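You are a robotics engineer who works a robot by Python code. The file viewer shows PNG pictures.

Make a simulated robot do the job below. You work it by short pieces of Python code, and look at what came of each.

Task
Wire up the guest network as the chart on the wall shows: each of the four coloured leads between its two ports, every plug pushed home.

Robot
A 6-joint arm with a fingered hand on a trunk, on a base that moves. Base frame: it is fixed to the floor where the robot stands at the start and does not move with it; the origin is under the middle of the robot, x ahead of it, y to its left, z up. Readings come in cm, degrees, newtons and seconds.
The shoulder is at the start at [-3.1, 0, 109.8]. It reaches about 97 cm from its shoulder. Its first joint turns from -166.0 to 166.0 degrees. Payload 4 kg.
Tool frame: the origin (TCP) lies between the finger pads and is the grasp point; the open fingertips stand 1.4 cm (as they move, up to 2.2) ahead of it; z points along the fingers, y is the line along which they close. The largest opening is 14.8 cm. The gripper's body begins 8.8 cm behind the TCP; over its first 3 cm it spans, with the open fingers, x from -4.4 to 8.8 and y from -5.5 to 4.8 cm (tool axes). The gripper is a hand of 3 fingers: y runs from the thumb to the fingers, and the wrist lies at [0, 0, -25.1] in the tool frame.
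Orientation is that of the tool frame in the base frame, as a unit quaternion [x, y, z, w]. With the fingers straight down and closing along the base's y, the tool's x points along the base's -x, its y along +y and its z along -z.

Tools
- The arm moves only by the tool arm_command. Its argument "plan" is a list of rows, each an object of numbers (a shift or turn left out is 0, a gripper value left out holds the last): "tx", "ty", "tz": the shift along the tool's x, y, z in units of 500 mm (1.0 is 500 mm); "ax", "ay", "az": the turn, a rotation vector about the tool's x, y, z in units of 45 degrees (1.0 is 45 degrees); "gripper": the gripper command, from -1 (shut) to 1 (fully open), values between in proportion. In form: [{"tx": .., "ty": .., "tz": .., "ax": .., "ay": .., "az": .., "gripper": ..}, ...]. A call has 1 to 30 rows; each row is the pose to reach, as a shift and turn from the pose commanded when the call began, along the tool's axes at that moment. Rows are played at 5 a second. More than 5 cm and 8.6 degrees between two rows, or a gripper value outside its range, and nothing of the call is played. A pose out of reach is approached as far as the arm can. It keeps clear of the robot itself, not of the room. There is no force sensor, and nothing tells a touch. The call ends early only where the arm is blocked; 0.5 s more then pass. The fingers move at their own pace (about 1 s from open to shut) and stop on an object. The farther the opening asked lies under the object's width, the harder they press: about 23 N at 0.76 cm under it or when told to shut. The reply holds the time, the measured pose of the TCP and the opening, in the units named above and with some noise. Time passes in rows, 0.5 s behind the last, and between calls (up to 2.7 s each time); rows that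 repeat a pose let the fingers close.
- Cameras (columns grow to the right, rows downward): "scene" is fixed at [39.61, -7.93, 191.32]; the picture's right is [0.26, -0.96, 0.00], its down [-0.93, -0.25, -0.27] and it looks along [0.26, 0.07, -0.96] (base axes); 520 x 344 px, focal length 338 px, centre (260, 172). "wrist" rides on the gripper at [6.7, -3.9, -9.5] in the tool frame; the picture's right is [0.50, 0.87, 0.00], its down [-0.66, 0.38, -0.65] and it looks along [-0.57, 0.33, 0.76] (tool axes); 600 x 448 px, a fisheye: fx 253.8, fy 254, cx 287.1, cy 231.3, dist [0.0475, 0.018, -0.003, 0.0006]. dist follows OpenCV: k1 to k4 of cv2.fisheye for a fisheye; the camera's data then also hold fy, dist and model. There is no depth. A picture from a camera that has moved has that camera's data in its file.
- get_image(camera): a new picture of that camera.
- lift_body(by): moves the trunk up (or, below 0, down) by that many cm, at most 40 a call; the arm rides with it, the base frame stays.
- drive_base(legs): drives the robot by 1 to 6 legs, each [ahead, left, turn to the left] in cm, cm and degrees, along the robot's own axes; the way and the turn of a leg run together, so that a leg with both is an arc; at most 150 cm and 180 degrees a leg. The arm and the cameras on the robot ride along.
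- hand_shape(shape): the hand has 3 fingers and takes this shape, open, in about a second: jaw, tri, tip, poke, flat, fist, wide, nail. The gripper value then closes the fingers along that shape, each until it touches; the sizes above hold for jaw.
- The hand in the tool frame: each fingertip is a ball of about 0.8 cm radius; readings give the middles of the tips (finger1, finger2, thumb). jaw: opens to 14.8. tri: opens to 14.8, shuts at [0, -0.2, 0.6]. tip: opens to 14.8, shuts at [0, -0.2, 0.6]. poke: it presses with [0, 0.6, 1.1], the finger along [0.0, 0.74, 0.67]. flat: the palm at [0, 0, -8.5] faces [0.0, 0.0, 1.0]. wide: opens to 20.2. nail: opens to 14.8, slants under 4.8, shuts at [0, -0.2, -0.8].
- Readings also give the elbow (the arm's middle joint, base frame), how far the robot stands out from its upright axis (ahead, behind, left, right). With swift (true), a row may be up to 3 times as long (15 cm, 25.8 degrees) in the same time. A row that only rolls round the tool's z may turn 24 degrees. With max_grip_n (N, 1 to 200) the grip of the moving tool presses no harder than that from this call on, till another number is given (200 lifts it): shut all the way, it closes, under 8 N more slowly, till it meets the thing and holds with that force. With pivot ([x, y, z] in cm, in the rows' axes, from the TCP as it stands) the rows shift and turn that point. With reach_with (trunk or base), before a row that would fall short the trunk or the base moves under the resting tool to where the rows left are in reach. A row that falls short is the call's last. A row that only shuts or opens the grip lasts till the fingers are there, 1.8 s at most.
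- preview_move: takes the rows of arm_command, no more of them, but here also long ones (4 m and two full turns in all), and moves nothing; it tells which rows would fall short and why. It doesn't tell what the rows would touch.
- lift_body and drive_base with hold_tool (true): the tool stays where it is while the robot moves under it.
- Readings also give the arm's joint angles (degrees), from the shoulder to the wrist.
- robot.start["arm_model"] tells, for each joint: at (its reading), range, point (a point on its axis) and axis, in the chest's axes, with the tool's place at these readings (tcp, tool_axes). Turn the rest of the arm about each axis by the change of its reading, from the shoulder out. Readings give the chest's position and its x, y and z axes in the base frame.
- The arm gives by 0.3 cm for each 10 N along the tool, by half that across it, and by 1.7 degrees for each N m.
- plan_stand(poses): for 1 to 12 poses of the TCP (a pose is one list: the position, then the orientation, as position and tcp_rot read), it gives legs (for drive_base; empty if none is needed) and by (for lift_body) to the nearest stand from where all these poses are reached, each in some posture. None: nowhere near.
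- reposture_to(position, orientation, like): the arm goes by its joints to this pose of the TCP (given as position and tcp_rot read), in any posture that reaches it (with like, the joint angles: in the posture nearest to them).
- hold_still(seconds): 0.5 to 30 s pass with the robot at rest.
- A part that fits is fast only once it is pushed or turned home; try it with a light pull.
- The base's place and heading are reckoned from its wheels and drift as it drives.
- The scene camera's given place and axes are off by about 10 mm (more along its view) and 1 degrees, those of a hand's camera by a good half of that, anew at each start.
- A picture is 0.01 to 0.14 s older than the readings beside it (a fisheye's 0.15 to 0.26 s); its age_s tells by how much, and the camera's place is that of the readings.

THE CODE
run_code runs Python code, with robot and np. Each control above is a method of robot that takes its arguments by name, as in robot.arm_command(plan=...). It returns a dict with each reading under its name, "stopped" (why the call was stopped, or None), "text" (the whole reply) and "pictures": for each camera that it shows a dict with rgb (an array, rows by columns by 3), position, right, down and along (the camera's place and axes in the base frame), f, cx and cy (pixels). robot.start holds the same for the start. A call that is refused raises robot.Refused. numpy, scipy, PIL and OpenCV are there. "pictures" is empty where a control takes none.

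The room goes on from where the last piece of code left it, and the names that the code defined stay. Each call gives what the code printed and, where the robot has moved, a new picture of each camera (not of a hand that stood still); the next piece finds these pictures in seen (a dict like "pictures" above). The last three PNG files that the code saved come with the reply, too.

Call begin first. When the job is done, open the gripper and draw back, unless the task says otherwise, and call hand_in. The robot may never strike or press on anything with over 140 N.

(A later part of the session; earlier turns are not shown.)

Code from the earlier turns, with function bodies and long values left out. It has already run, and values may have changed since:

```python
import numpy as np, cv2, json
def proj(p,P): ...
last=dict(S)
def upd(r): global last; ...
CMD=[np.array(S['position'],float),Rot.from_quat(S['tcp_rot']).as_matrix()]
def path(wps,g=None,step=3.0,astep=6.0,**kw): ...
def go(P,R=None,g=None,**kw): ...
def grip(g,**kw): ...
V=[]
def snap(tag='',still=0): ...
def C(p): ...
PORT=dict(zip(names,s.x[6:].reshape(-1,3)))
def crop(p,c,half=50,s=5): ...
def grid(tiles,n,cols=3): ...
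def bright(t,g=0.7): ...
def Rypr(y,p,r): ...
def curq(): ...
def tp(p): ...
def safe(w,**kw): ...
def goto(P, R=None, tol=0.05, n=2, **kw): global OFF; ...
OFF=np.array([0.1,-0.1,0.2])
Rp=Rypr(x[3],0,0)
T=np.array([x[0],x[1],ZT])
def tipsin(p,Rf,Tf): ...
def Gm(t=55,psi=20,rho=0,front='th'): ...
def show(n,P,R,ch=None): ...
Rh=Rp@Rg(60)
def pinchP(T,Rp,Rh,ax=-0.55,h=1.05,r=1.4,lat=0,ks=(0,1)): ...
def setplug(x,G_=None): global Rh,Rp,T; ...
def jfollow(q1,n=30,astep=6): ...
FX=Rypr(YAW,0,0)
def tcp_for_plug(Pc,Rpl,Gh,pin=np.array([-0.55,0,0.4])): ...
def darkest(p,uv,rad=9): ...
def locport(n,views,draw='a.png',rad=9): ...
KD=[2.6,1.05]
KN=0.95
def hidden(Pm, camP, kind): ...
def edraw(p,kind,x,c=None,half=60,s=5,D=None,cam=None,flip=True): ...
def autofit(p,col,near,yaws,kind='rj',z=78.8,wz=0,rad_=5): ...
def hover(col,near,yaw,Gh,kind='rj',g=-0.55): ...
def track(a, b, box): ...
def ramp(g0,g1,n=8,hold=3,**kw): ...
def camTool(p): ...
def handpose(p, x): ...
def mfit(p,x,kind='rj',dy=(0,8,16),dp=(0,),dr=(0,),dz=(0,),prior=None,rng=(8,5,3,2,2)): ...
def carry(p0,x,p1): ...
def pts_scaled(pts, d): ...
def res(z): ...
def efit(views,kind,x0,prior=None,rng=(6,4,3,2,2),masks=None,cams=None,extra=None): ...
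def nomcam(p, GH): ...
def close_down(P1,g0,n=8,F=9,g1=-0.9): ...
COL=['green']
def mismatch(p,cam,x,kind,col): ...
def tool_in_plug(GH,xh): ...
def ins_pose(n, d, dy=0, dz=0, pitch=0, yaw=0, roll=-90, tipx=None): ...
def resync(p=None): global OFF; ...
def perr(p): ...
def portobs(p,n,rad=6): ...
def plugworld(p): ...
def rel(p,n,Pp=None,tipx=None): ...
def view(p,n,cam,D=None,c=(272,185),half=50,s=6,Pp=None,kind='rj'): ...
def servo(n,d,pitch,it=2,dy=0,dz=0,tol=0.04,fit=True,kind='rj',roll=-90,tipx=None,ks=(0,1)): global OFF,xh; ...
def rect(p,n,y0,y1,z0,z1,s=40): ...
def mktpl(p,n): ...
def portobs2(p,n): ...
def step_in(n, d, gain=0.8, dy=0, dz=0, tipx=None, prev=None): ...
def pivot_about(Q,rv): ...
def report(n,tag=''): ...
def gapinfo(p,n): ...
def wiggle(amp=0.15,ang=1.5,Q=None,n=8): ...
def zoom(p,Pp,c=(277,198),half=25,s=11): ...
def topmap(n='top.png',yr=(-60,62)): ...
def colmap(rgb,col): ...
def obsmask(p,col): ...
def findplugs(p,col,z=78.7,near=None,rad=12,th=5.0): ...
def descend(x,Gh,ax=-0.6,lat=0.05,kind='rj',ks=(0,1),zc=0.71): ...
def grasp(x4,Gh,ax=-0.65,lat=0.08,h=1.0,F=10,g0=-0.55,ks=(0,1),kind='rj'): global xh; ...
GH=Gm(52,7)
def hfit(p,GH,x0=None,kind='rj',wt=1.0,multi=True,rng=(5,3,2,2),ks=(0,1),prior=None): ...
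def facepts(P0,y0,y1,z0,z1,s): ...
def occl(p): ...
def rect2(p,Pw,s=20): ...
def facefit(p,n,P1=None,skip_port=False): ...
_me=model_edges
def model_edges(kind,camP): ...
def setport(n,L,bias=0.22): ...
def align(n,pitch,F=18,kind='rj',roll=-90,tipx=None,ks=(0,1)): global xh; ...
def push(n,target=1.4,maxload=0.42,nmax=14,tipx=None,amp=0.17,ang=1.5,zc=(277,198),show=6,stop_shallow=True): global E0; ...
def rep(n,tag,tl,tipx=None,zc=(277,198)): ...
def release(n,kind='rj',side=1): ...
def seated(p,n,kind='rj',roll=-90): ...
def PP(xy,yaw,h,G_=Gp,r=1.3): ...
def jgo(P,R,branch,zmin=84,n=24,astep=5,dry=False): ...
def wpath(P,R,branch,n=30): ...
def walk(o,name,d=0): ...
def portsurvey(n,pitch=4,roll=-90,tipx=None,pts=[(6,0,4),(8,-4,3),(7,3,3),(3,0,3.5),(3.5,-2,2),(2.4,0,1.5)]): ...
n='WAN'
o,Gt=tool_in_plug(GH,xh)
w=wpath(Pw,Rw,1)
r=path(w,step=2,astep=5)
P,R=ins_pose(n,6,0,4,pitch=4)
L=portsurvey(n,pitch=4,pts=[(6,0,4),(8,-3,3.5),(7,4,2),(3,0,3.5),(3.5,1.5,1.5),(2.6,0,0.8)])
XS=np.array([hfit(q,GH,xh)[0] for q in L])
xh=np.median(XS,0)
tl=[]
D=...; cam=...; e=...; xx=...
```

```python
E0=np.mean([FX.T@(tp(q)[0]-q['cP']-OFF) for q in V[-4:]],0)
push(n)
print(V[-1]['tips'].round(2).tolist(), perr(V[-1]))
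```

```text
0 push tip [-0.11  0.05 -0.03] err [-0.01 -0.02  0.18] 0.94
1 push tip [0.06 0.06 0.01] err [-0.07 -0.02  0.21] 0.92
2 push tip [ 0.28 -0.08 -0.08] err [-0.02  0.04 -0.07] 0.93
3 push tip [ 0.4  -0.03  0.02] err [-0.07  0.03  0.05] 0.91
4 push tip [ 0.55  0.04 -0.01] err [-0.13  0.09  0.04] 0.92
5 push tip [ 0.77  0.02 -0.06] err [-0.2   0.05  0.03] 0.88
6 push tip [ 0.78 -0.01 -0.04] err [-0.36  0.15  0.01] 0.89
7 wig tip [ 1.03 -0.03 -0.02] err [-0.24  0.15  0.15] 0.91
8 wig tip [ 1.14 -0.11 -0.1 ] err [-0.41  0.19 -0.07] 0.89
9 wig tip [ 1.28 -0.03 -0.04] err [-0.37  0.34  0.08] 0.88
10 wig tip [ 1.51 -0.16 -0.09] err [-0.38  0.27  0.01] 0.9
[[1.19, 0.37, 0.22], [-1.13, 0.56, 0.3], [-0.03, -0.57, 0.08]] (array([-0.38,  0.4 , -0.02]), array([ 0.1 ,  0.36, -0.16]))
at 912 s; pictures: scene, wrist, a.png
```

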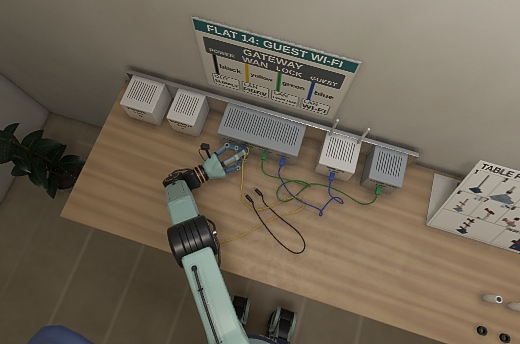

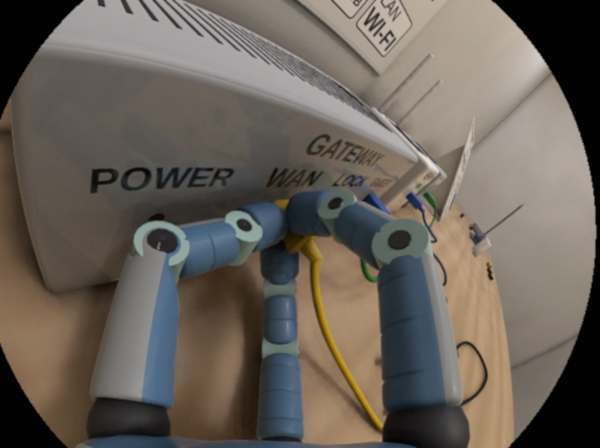

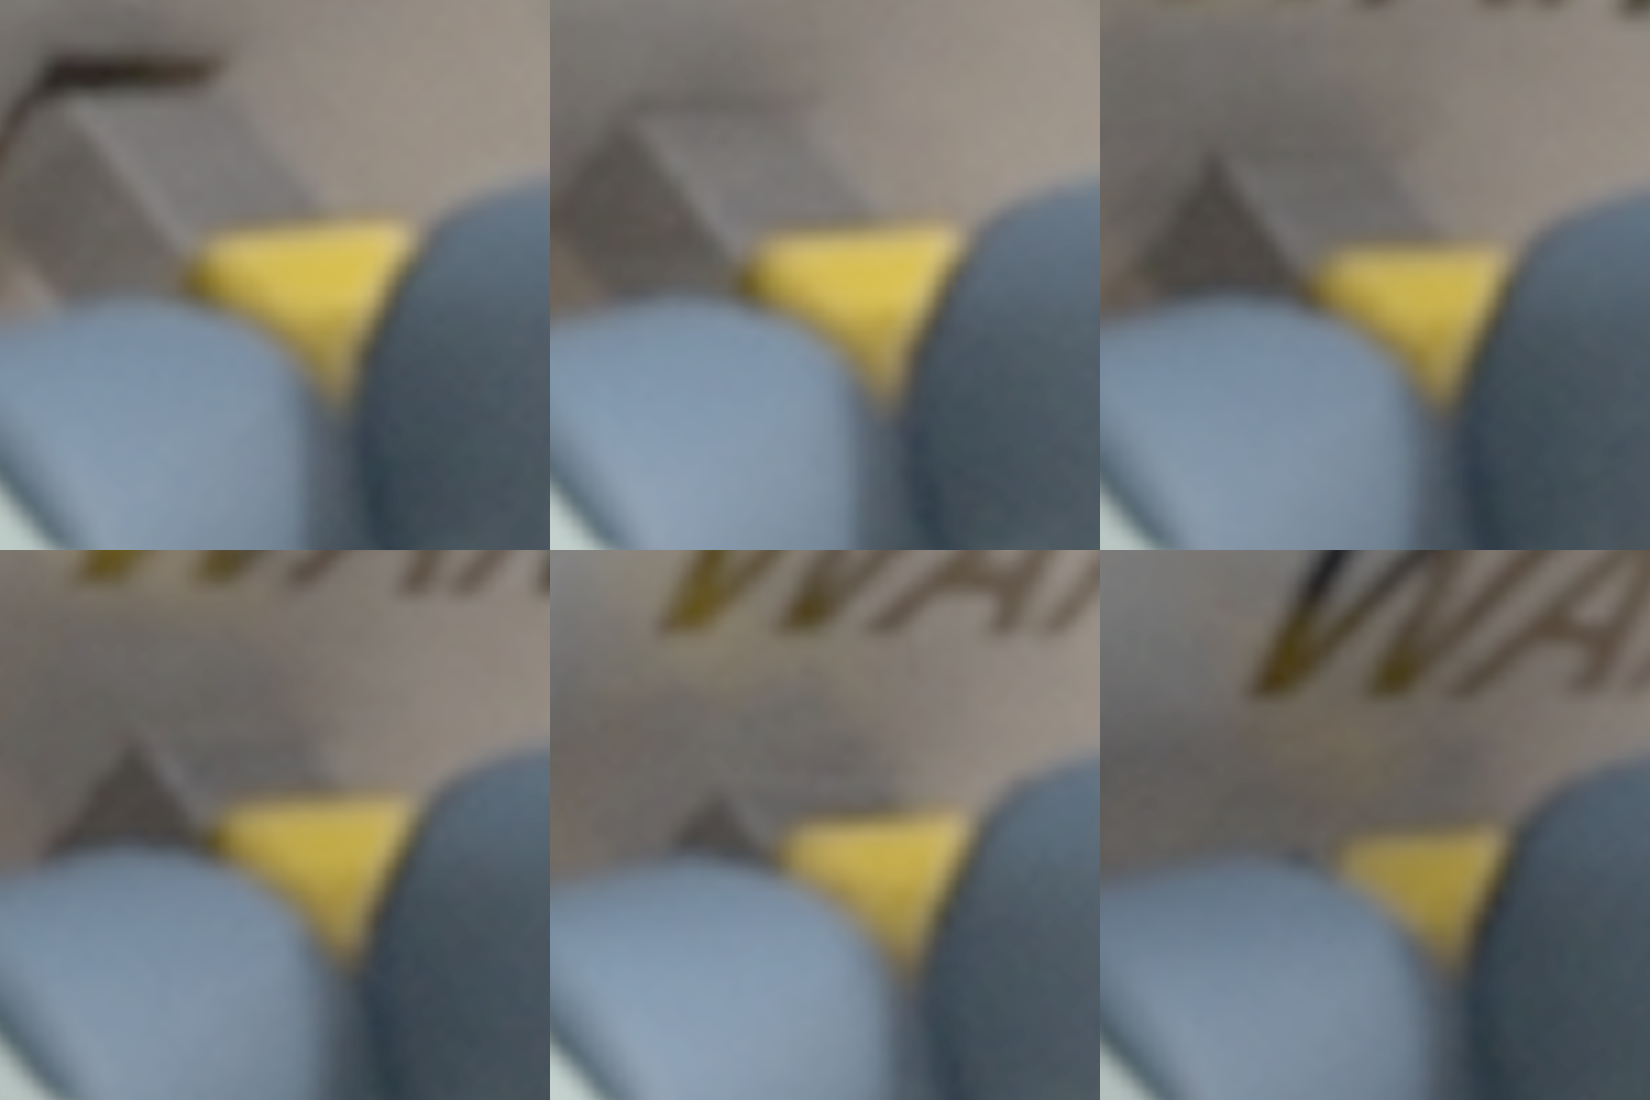

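```python
go(CMD[0]+FX@[0.25,-0.05,0],step=0.1); wiggle(0.12,1.0,PORT[n]+FX@[0.4,0,0]); tl=[]; rep(n,'a',tl)
go(CMD[0]+FX@[0.1,-0.03,0],step=0.1); wiggle(0.1,0)
a,b=release(n)
grid([*seated(a,n),*seated(b,n)],'a.png',2)
```

```text
a tip [ 1.69 -0.1  -0.09] err [-0.54  0.38 -0.07] 0.9
before tip [ 1.76 -0.17 -0.16] err [-0.6   0.3  -0.09] 0.87
WAN body front rel. port [-0.07 -0.02  0.06] angles [-0.47  2.53  0.16] 80 0.19 0.8
WAN body front rel. port [-0.03 -0.02  0.03] angles [ 0.97  2.02 -1.81] 92 0.15 0.83
at 929 s; pictures: scene, wrist, a.png
```

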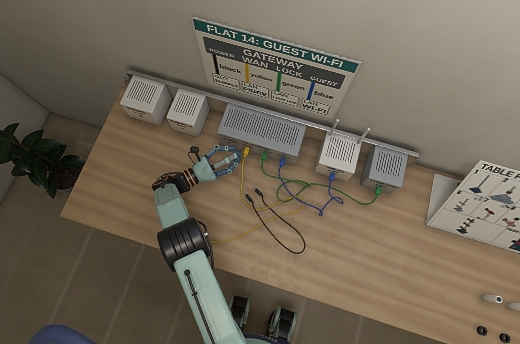

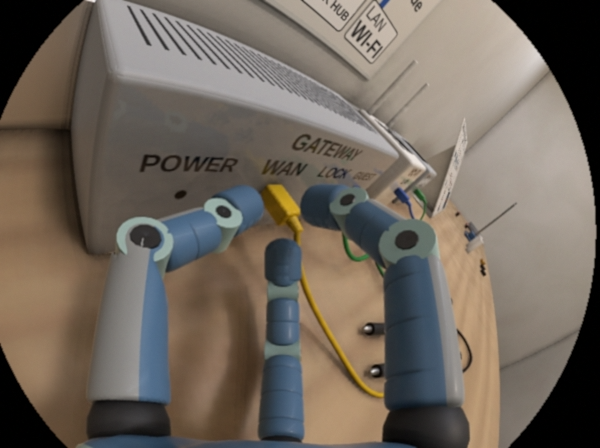

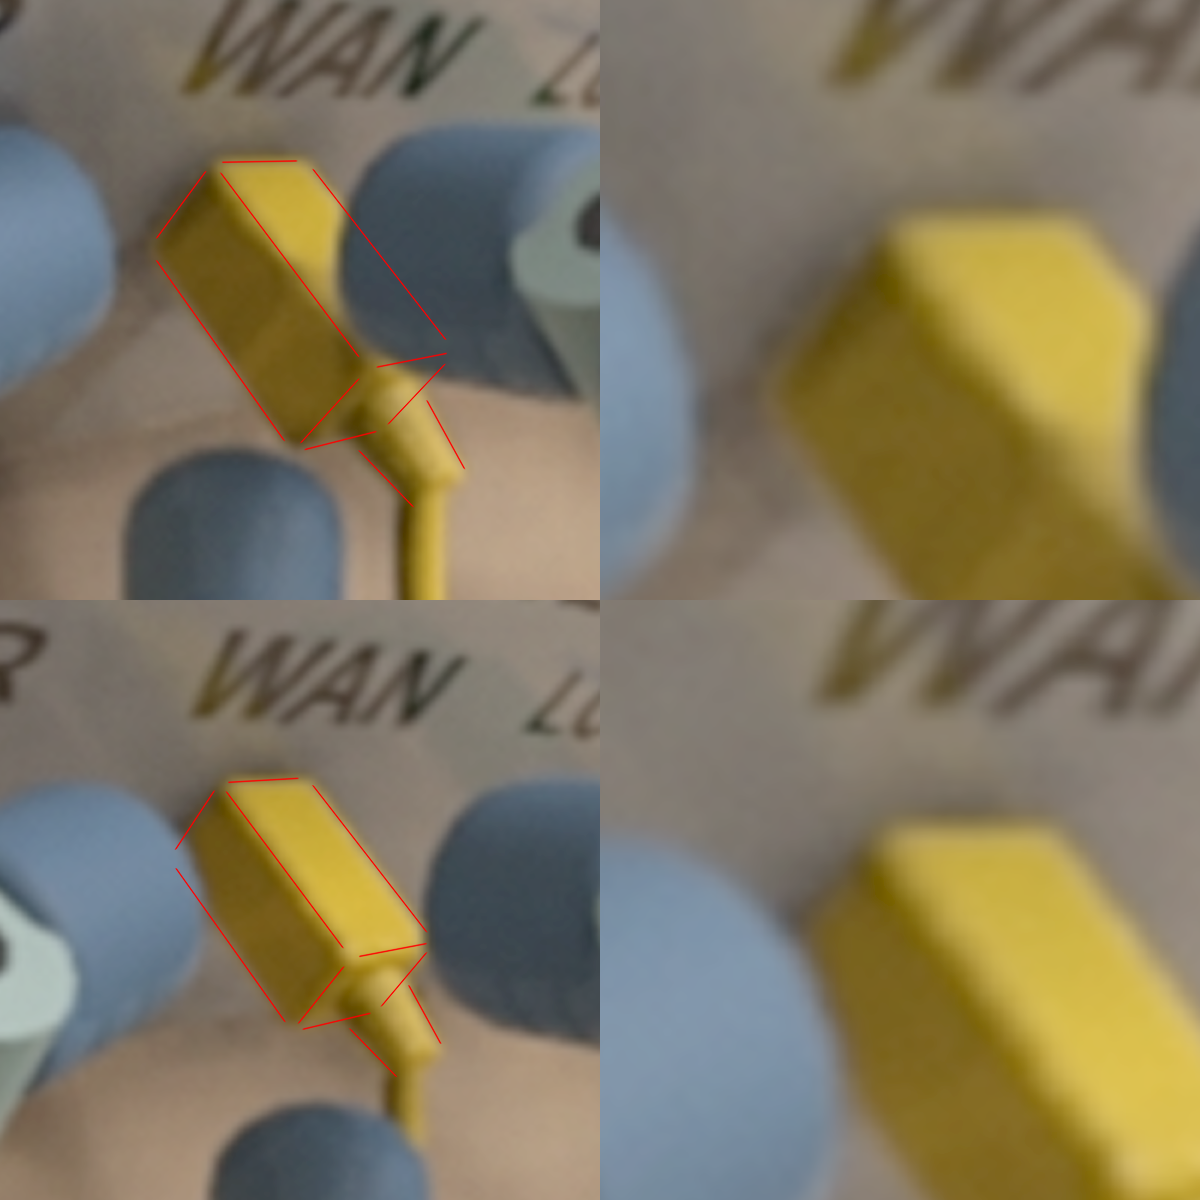

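```python
go(CMD[0]+[-1.5,1.5,1.5],step=0.6); go(CMD[0]+[-4,1,9],step=1.5)
tl=[]
for sh in('nail','tip'):
    upd(robot.hand_shape(shape=sh))
    for g in(-0.3,-0.5,-0.7,-0.85,-1):
        grip(g); q=snap('',0.6); print(sh,g,last['grip_width'],q['tips'].round(2).tolist())
        if g in(-0.5,-0.85): tl.append(q['rgb'])
grid(tl,'a.png',2)
```

```text
nail -0.3 5.18 [[2.84, 1.65, -0.6], [-2.88, 1.68, -0.59], [0.05, -3.35, -0.52]]
nail -0.5 3.5 [[2.31, 1.32, -0.86], [-2.26, 1.35, -0.78], [-0.04, -2.64, -0.8]]
nail -0.7 2.11 [[1.63, 0.96, -0.7], [-1.66, 0.92, -0.83], [0.02, -1.86, -0.79]]
nail -0.85 1.06 [[1.21, 0.71, -0.88], [-1.12, 0.57, -0.79], [-0.02, -1.32, -0.78]]
nail -1 0.0 [[0.57, 0.29, -0.79], [-0.47, 0.3, -0.82], [-0.04, -0.5, -0.82]]
tip -0.3 5.24 [[2.88, 1.65, 0.62], [-2.92, 1.67, 0.6], [-0.08, -3.41, 0.56]]
tip -0.5 3.65 [[2.35, 1.34, 0.56], [-2.31, 1.23, 0.51], [-0.04, -2.56, 0.61]]
tip -0.7 2.14 [[1.61, 0.88, 0.6], [-1.72, 0.85, 0.66], [0.06, -1.9, 0.56]]
tip -0.85 1.06 [[1.12, 0.72, 0.56], [-1.13, 0.65, 0.59], [-0.05, -1.27, 0.59]]
tip -1 0.01 [[0.45, 0.36, 0.62], [-0.5, 0.37, 0.63], [0.05, -0.58, 0.58]]
at 953 s; pictures: scene, wrist, a.png
```

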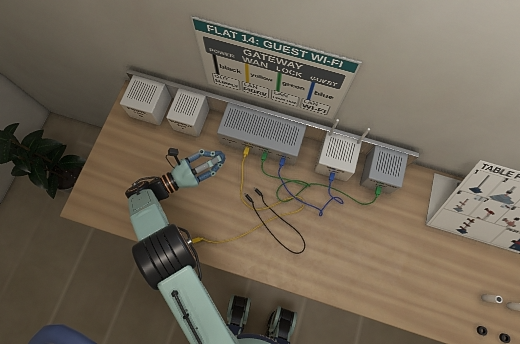

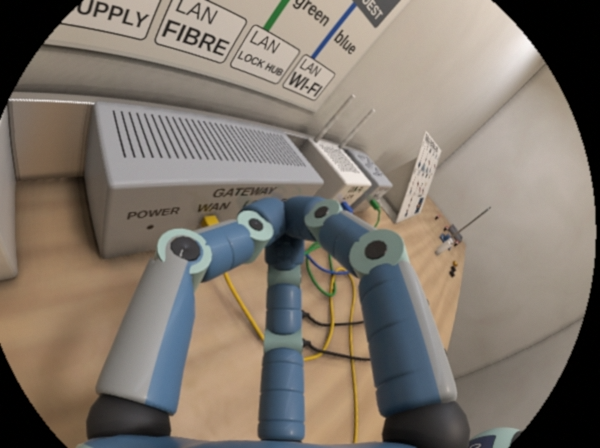

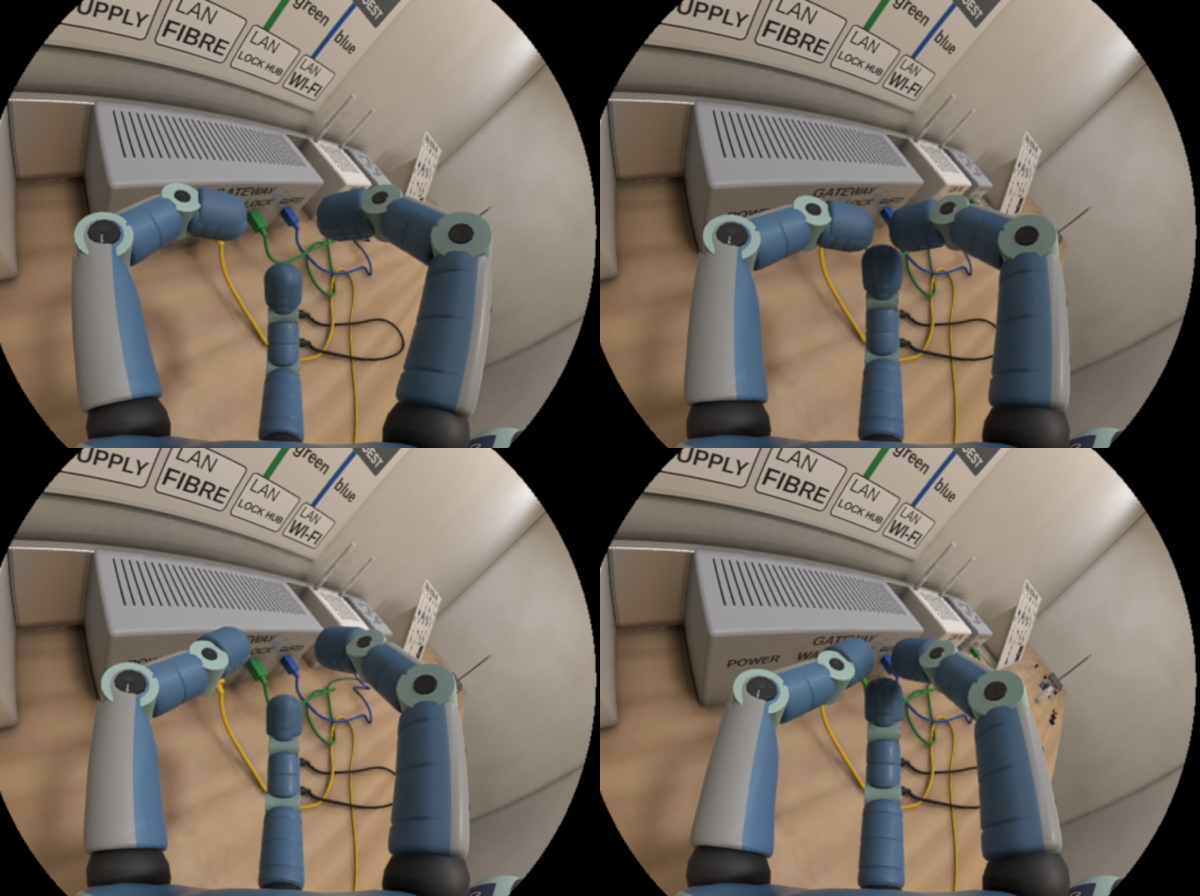

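```python
grip(-0.6); upd(robot.hand_shape(shape='jaw')); grip(-0.62)
GK=Gm(52,0)
setplug([64.8,-2.6,0,56],GK)
P=pinchP(T,Rp,Rh,h=12,lat=0,ax=-3); show('k',P,Rh); show('k low',pinchP(T,Rp,Rh),Rh)
w=wpath(P,Rh,0); r=path(w,step=2.5,astep=5); print(r['stopped'],curq().round()); resync(snap('',0.7))
```

```text
k [   9   27  124  -81  -47 -155] ok | [  9  27 124  99  47  25] ok
k low [   5   45  118  -68  -49 -169] ok | [  5  45 118 112  49  11] ok
range [ -47.   19.   86.  -90.  -47. -155.] [   9.   55.  124.  -81.   89. -130.]
None [   8.   28.  124.  -81.  -47. -155.]
at 966 s; pictures: scene, wrist
```

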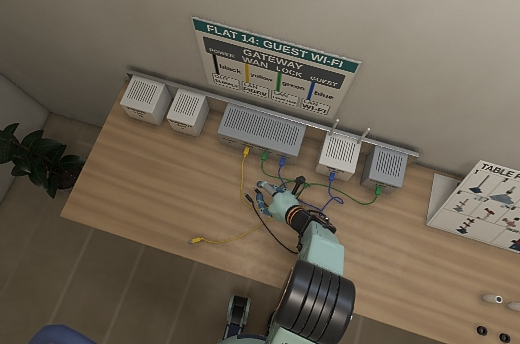

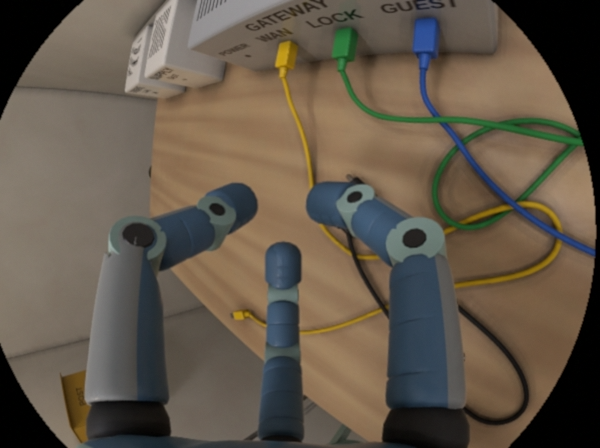

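```python
print(KD,KN)
GK=Gm(48,3); setplug([64.8,-2.6,0,56],GK); LK=[]
for h,lat,ax in[(5,-3.5,-2),(3.8,-2.2,-1.5),(4,2.2,-4.5),(3.6,1.8,-1.5)]:
    safe([(pinchP(T,Rp,Rh,h=h,lat=lat,ax=ax)-OFF,Rh)],step=1.5); LK.append(snap('',0.6))
grid([bright(crop(q,proj(C(q),[63.5,-1.6,78.6]),75,5),0.55) for q in LK],'a.png',2)
```

```text
[2.6, 1.05] 0.95
at 973 s; pictures: scene, wrist, a.png
```

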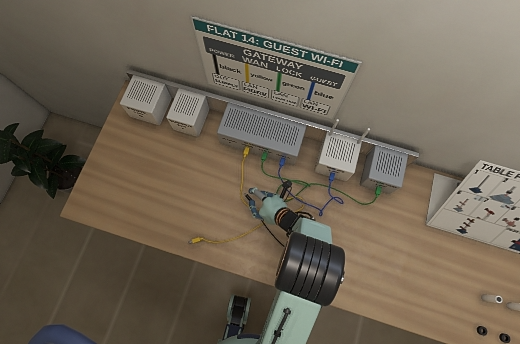

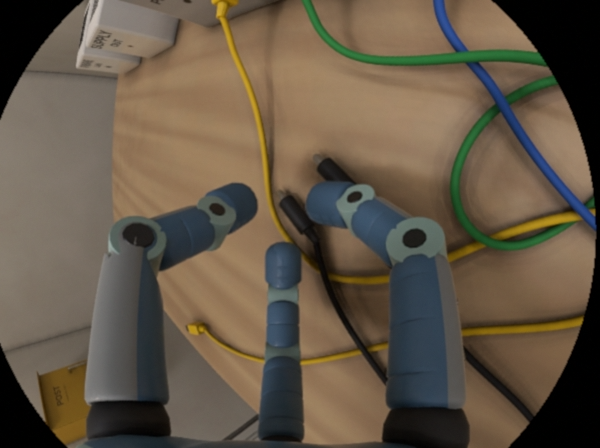

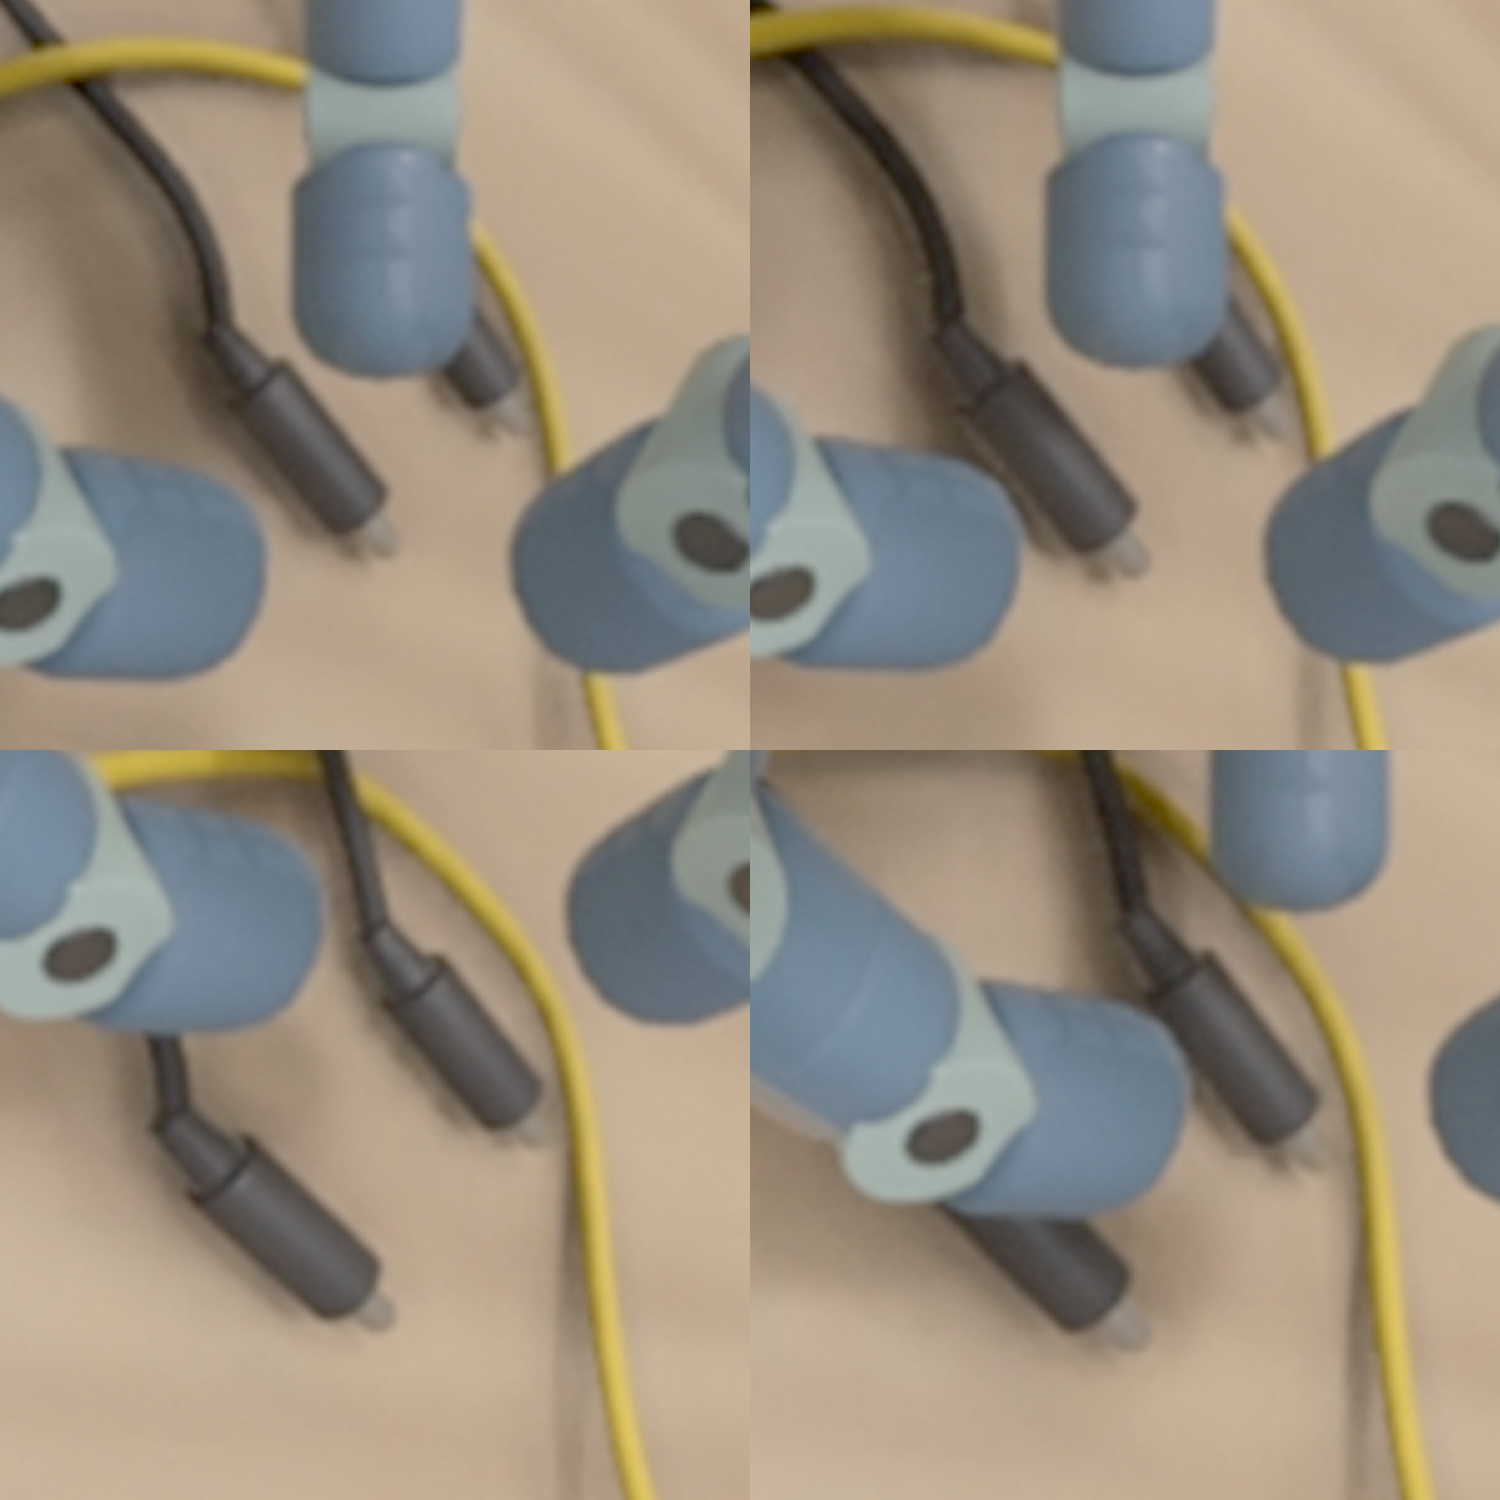

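```python
COL[0]='black'
xk=np.array([65.2,-2.7,78.6,56,0,0.]); tl=[]
for q in LK[:3]:
    x1,e,D=mfit(q,xk,'k',dy=(0,-8,8),prior=[0,0,3,0.01,0.5,1],rng=(10,7,5,3,2)); print(x1,e); tl.append(edraw(q,'k',x1,None,40,8,D[0]))
grid(tl,'a.png',3)
```

```text
[65.27 -3.17 79.24 62.98  5.87 -0.  ] {'med': 0.33, 'n': 79, 'N': 84, 'sd': array([0.05, 0.11, 0.14, 1.34, 1.82, 0.5 ])}
[64.99 -2.55 78.45 58.52  0.26  0.01] {'med': 0.21, 'n': 76, 'N': 85, 'sd': array([0.03, 0.07, 0.09, 0.77, 0.96, 0.5 ])}
[64.94 -3.39 79.38 60.58  5.29 -0.01] {'med': 0.22, 'n': 81, 'N': 84, 'sd': array([0.01, 0.07, 0.1 , 0.5 , 1.33, 0.5 ])}
at 973 s; pictures: a.png
```

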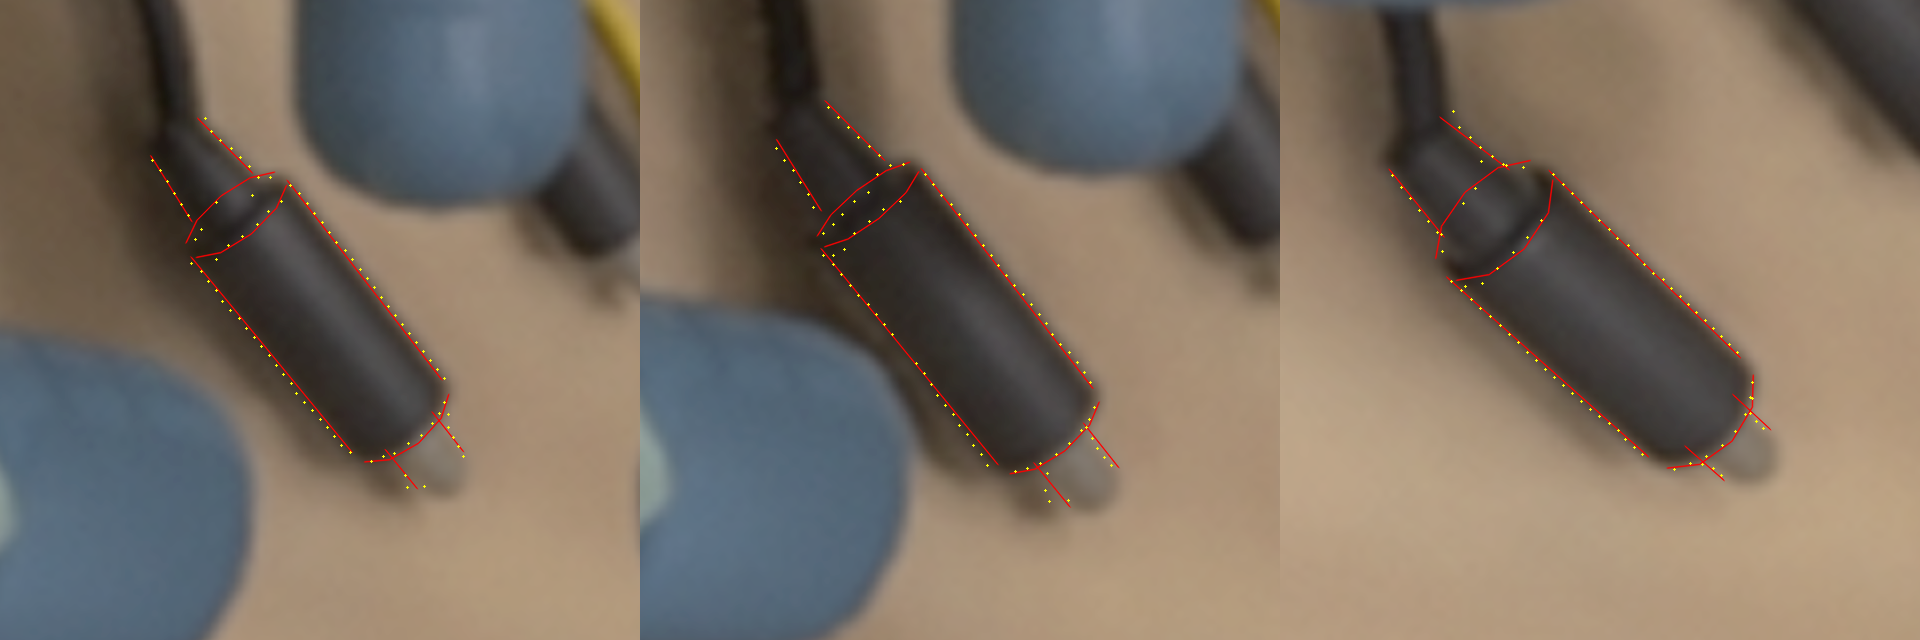

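```python
KP=dict(nr=0.275,nl=0.95,b0=0.38,b1=0.27)
def kedges(camP):
    E=[]; L=KD[0]/2; v=camP[1:]/np.linalg.norm(camP[1:]); n=np.array([v[1],-v[0]]); r=KD[1]/2
    def arc(x,r,half,an,w):
        P_=[np.r_[x,r*(half*np.cos(t)*v+np.sin(t)*n)] for t in an]
        for i in range(len(an)-1): E.append((P_[i],P_[i+1],w))
    for s in(-1,1):
        E.append((np.r_[-L+.1,s*n*r],np.r_[L-.1,s*n*r],1.0))
        E.append((np.r_[-L-0.9,s*n*KP['b1']],np.r_[-L-0.3,s*n*(KP['b0']-0.03)],0.6))
        E.append((np.r_[L+0.35,s*n*KP['nr']],np.r_[L+KP['nl']-0.15,s*n*KP['nr']],0.8))
    back=camP[0]<0
    arc(L if back else -L,r-0.02,1,np.linspace(-1.2,1.2,7),1.0)
    arc(-L if back else L,r-0.02,1,np.linspace(-1.2,1.2,7),0.4)
    arc(L+KP['nl'],KP['nr']-0.05,1 if back else -1,np.linspace(-1.2,1.2,4),0.8)
    return E
_me_rj=_me
def _me(kind,camP): return _me_rj(kind,camP) if kind=='rj' else kedges(camP)
res_=[]
for Ld in(2.5,2.6,2.7,2.8):
    for Dd in(1.05,1.1,1.15,1.2,1.25):
        KD[0],KD[1]=Ld,Dd; sc_=0;ms=[]
        for q,x0 in zip(LK[:3],([65.0,-2.65],[65.0,-2.65],[64.95,-2.75])):
            x1,e,D=efit([q],'k',[*x0,78.08+Dd/2,59,0,0],prior=[0,0,50,0.01,2,1],rng=(5,3,2)); sc_+=e['n']/e['N']; ms.append(e['med'])
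        res_.append((Ld,Dd,round(sc_,2),np.mean(ms).round(3)))
print(*sorted(res_,key=lambda r:r[3])[:8],sep='\n')
KD[0],KD[1]=min(res_,key=lambda r:r[3])[:2]; tl=[]
for q in LK[:3]:
    x1,e,D=efit([q],'k',[65,-2.7,78.08+KD[1]/2,59,0,0],prior=[0,0,50,0.01,2,1],rng=(5,3,2)); print(x1,e); tl.append(edraw(q,'k',x1,None,40,8,D[0]))
grid(tl,'a.png',3)
```

```text
(2.5, 1.15, 2.73, np.float64(0.197))
(2.6, 1.15, 2.72, np.float64(0.217))
(2.7, 1.15, 2.7, np.float64(0.23))
(2.8, 1.15, 2.7, np.float64(0.237))
(2.6, 1.1, 2.82, np.float64(0.263))
(2.5, 1.1, 2.86, np.float64(0.267))
(2.7, 1.1, 2.85, np.float64(0.267))
(2.8, 1.1, 2.74, np.float64(0.273))
[65.06 -2.71 78.65 58.64  0.02 -0.  ] {'med': 0.11, 'n': 78, 'N': 81, 'sd': array([0.01, 0.01, 0.01, 0.47, 0.25, 0.5 ])}
[65.08 -2.73 78.65 58.22  0.04  0.  ] {'med': 0.23, 'n': 60, 'N': 75, 'sd': array([0.01, 0.02, 0.01, 0.49, 0.26, 0.5 ])}
[65.   -2.85 78.65 58.9  -0.02  0.01] {'med': 0.25, 'n': 80, 'N': 83, 'sd': array([0.01, 0.01, 0.01, 0.34, 0.25, 0.5 ])}
at 973 s; pictures: a.png
```

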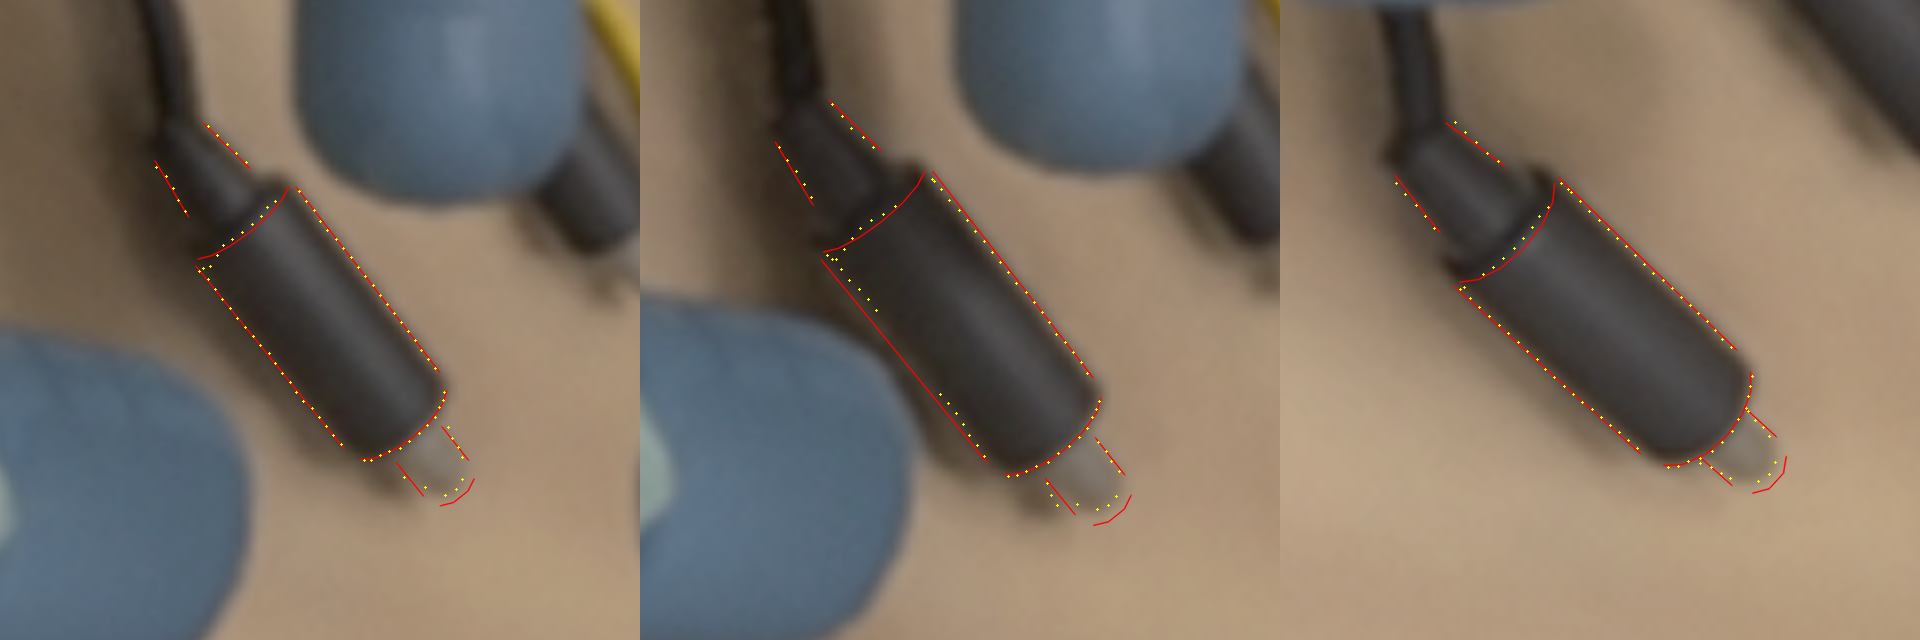

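```python
KD[0],KD[1]=2.5,1.13; KP.update(nl=0.8,nr=0.275)
ZT=78.08; GK=Gm(50,3)
x=np.array([65.06,-2.72,78.65,58.5,0,0])
setplug(x,GK); show('k low',pinchP(T,Rp,Rh),Rh)
safe([(pinchP(T,Rp,Rh,h=3.4,ax=-0.55)-OFF,Rh)],step=1)
goto(pinchP(T,Rp,Rh,h=3.0,ax=-0.55),Rh,n=0,step=1)
a=goto(pinchP(T,Rp,Rh,h=1.5,ax=-0.55),Rh,n=1,step=0.4); a=snap('',0.5)
for wz in(0,50):
    x4,e,D=efit([a],'k',x,prior=[0,0,wz,0.01,2,1],rng=(6,4,3,2)); print(x4,e)
print(tipsin(a,Rypr(x4[3],0,0),x4[:3]),curq())
grid([edraw(a,'k',x4,(285,200),60,7,D[0])],'a.png',1)
```

```text
k low [   6   45  114  -78  -47 -163] ok | [  6  45 114 102  47  17] ok
[65.08 -2.71 78.51 57.3  -0.06  0.01] {'med': 0.26, 'n': 48, 'N': 50, 'sd': array([0.03, 0.1 , 0.11, 0.49, 0.26, 0.5 ])}
[65.12 -2.84 78.65 57.36 -0.03  0.01] {'med': 0.24, 'n': 47, 'N': 50, 'sd': array([0.01, 0.01, 0.01, 0.51, 0.25, 0.5 ])}
[[-0.6  -1.86  0.59]
 [-0.81  1.97  0.55]
 [ 1.44  0.21  3.1 ]] [   5.7   44.   114.2  -78.5  -47.2 -162.9]
at 977 s; pictures: scene, wrist, a.png
```

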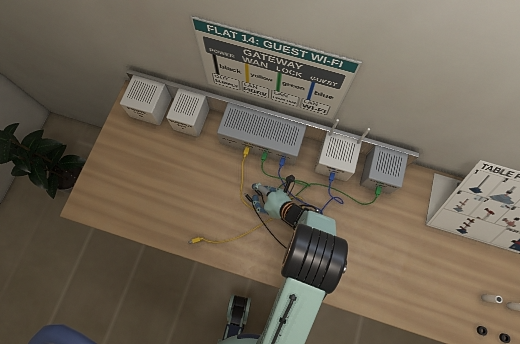

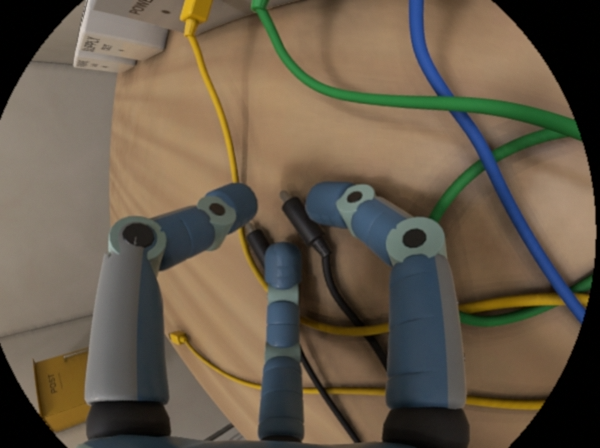

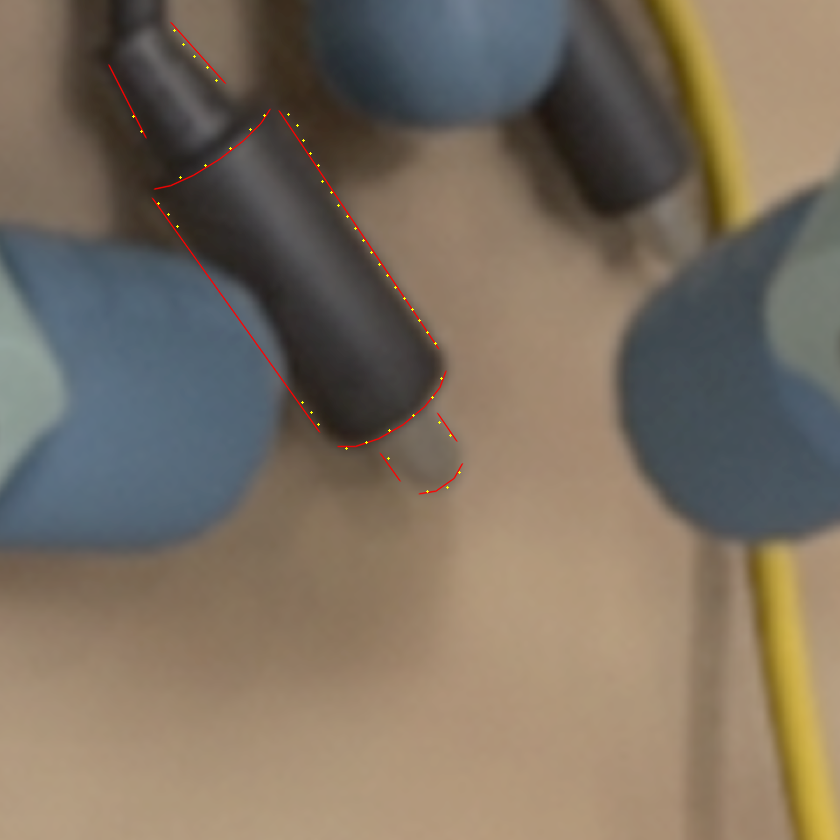

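```python
x4=np.array([65.1,-2.76,78.57,57.3,0,0]); setplug(x4,GK)
ramp(-0.62,-0.72,4,hold=1)
for h in(1.25,1.1,1.0,0.9,0.8,0.7):
    go(pinchP(T,Rp,Rh,h=h,ax=-0.55)-OFF,Rh,step=0.2); q=snap('',0.5)
    print(h,perr(q)[0].round(2),q['tips'].round(2).tolist(),tipsin(q,Rp,T)[:2].round(2).tolist())
    if q['tips'][:2,2].mean()<0.47: break
x5,e,D=efit([q],'k',x4,prior=[0,0,3,0.01,2,1],rng=(6,4,3,2)); print(x5,e)
grid([edraw(q,'k',x5,(285,210),60,7,D[0])],'a.png',1)
```

```text
1.25 [-0.04 -0.05 -0.01] [[1.57, 0.9, 0.7], [-1.61, 0.87, 0.55], [0.02, -1.85, 0.55]] [[-0.59, -1.56, 1.02], [-0.84, 1.61, 1.15]]
1.1 [-0.19 -0.1   0.05] [[1.57, 0.9, 0.7], [-1.61, 0.87, 0.55], [0.02, -1.85, 0.55]] [[-0.7, -1.46, 0.93], [-0.96, 1.71, 1.06]]
1.0 [ 0.01 -0.11  0.08] [[1.57, 0.9, 0.7], [-1.61, 0.87, 0.55], [0.02, -1.85, 0.55]] [[-0.62, -1.63, 0.85], [-0.86, 1.54, 0.99]]
0.9 [-0.14 -0.06  0.08] [[1.57, 0.9, 0.7], [-1.61, 0.87, 0.55], [0.02, -1.85, 0.55]] [[-0.65, -1.48, 0.76], [-0.9, 1.69, 0.89]]
0.8 [-0.06 -0.13  0.03] [[1.58, 0.83, 0.54], [-1.6, 0.85, 0.67], [0.02, -1.85, 0.55]] [[-0.74, -1.59, 0.76], [-0.82, 1.59, 0.68]]
0.7 [-0.09 -0.15  0.11] [[1.64, 0.76, 0.5], [-1.6, 0.85, 0.67], [0.02, -1.85, 0.55]] [[-0.75, -1.65, 0.82], [-0.84, 1.59, 0.66]]
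[64.96 -2.8  78.53 57.51 -0.06  0.01] {'med': 0.17, 'n': 45, 'N': 45, 'sd': array([0.03, 0.09, 0.09, 0.47, 0.26, 0.5 ])}
at 985 s; pictures: scene, wrist, a.png
```

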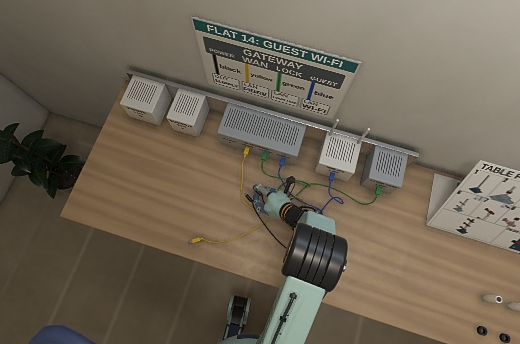

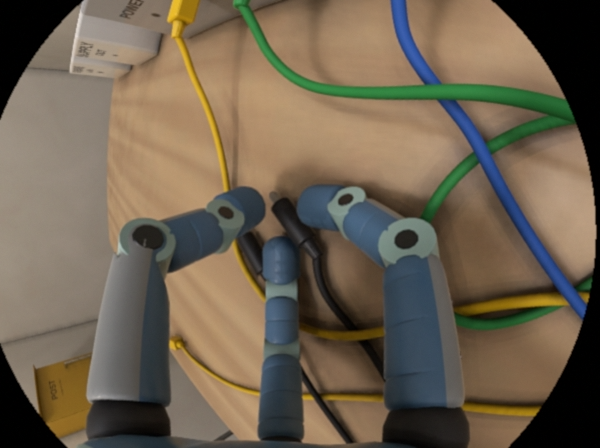

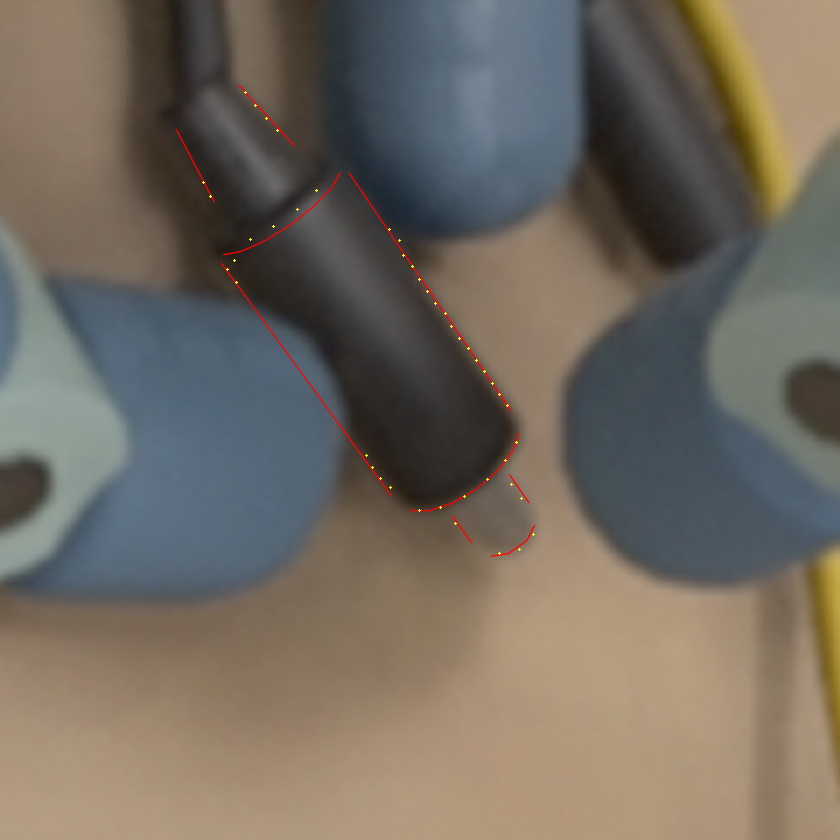

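```python
close_down(CMD[0].copy(),-0.72,F=8); b=snap('',0.6); print(last['grip_width'],b['tips'].round(2).tolist())
go(CMD[0]+[0,0,1.2],step=0.25); c=snap('',1.0); print(last['grip_width'],c['tips'].round(2).tolist())
tl=[]
for q in(b,c):
    xh,e,D,cam=hfit(q,GH,[0.1,0.05,0.1,5,-2,1],kind='k'); print(xh,e); tl.append(edraw(q,'k',xh,(285,220),50,8,D[0],cam))
grid(tl,'a.png',2)
```

```text
1.64 [[1.26, 0.36, 0.39], [-1.04, 0.3, 0.31], [0.01, -0.94, 0.33]]
1.64 [[1.26, 0.36, 0.39], [-1.04, 0.3, 0.31], [0.01, -0.94, 0.33]]
[ 0.32  0.07  0.28 11.17 -7.28  1.25] {'med': 0.29, 'n': 21, 'N': 25, 'mis': 317, 'tips': [[-0.81, -1.15, 0.62], [-0.66, 1.15, 0.64], [0.16, 0.06, 1.54]], 'psi,rho,t': [-4.1, -1.8, 44.8]}
[  0.23   0.01   0.34   7.81 -13.1    1.14] {'med': 0.36, 'n': 20, 'N': 26, 'mis': 266, 'tips': [[-0.59, -1.15, 0.59], [-0.56, 1.15, 0.64], [0.4, 0.1, 1.43]], 'psi,rho,t': [-0.8, -1.3, 38.9]}
at 1000 s; pictures: scene, wrist, a.png
```

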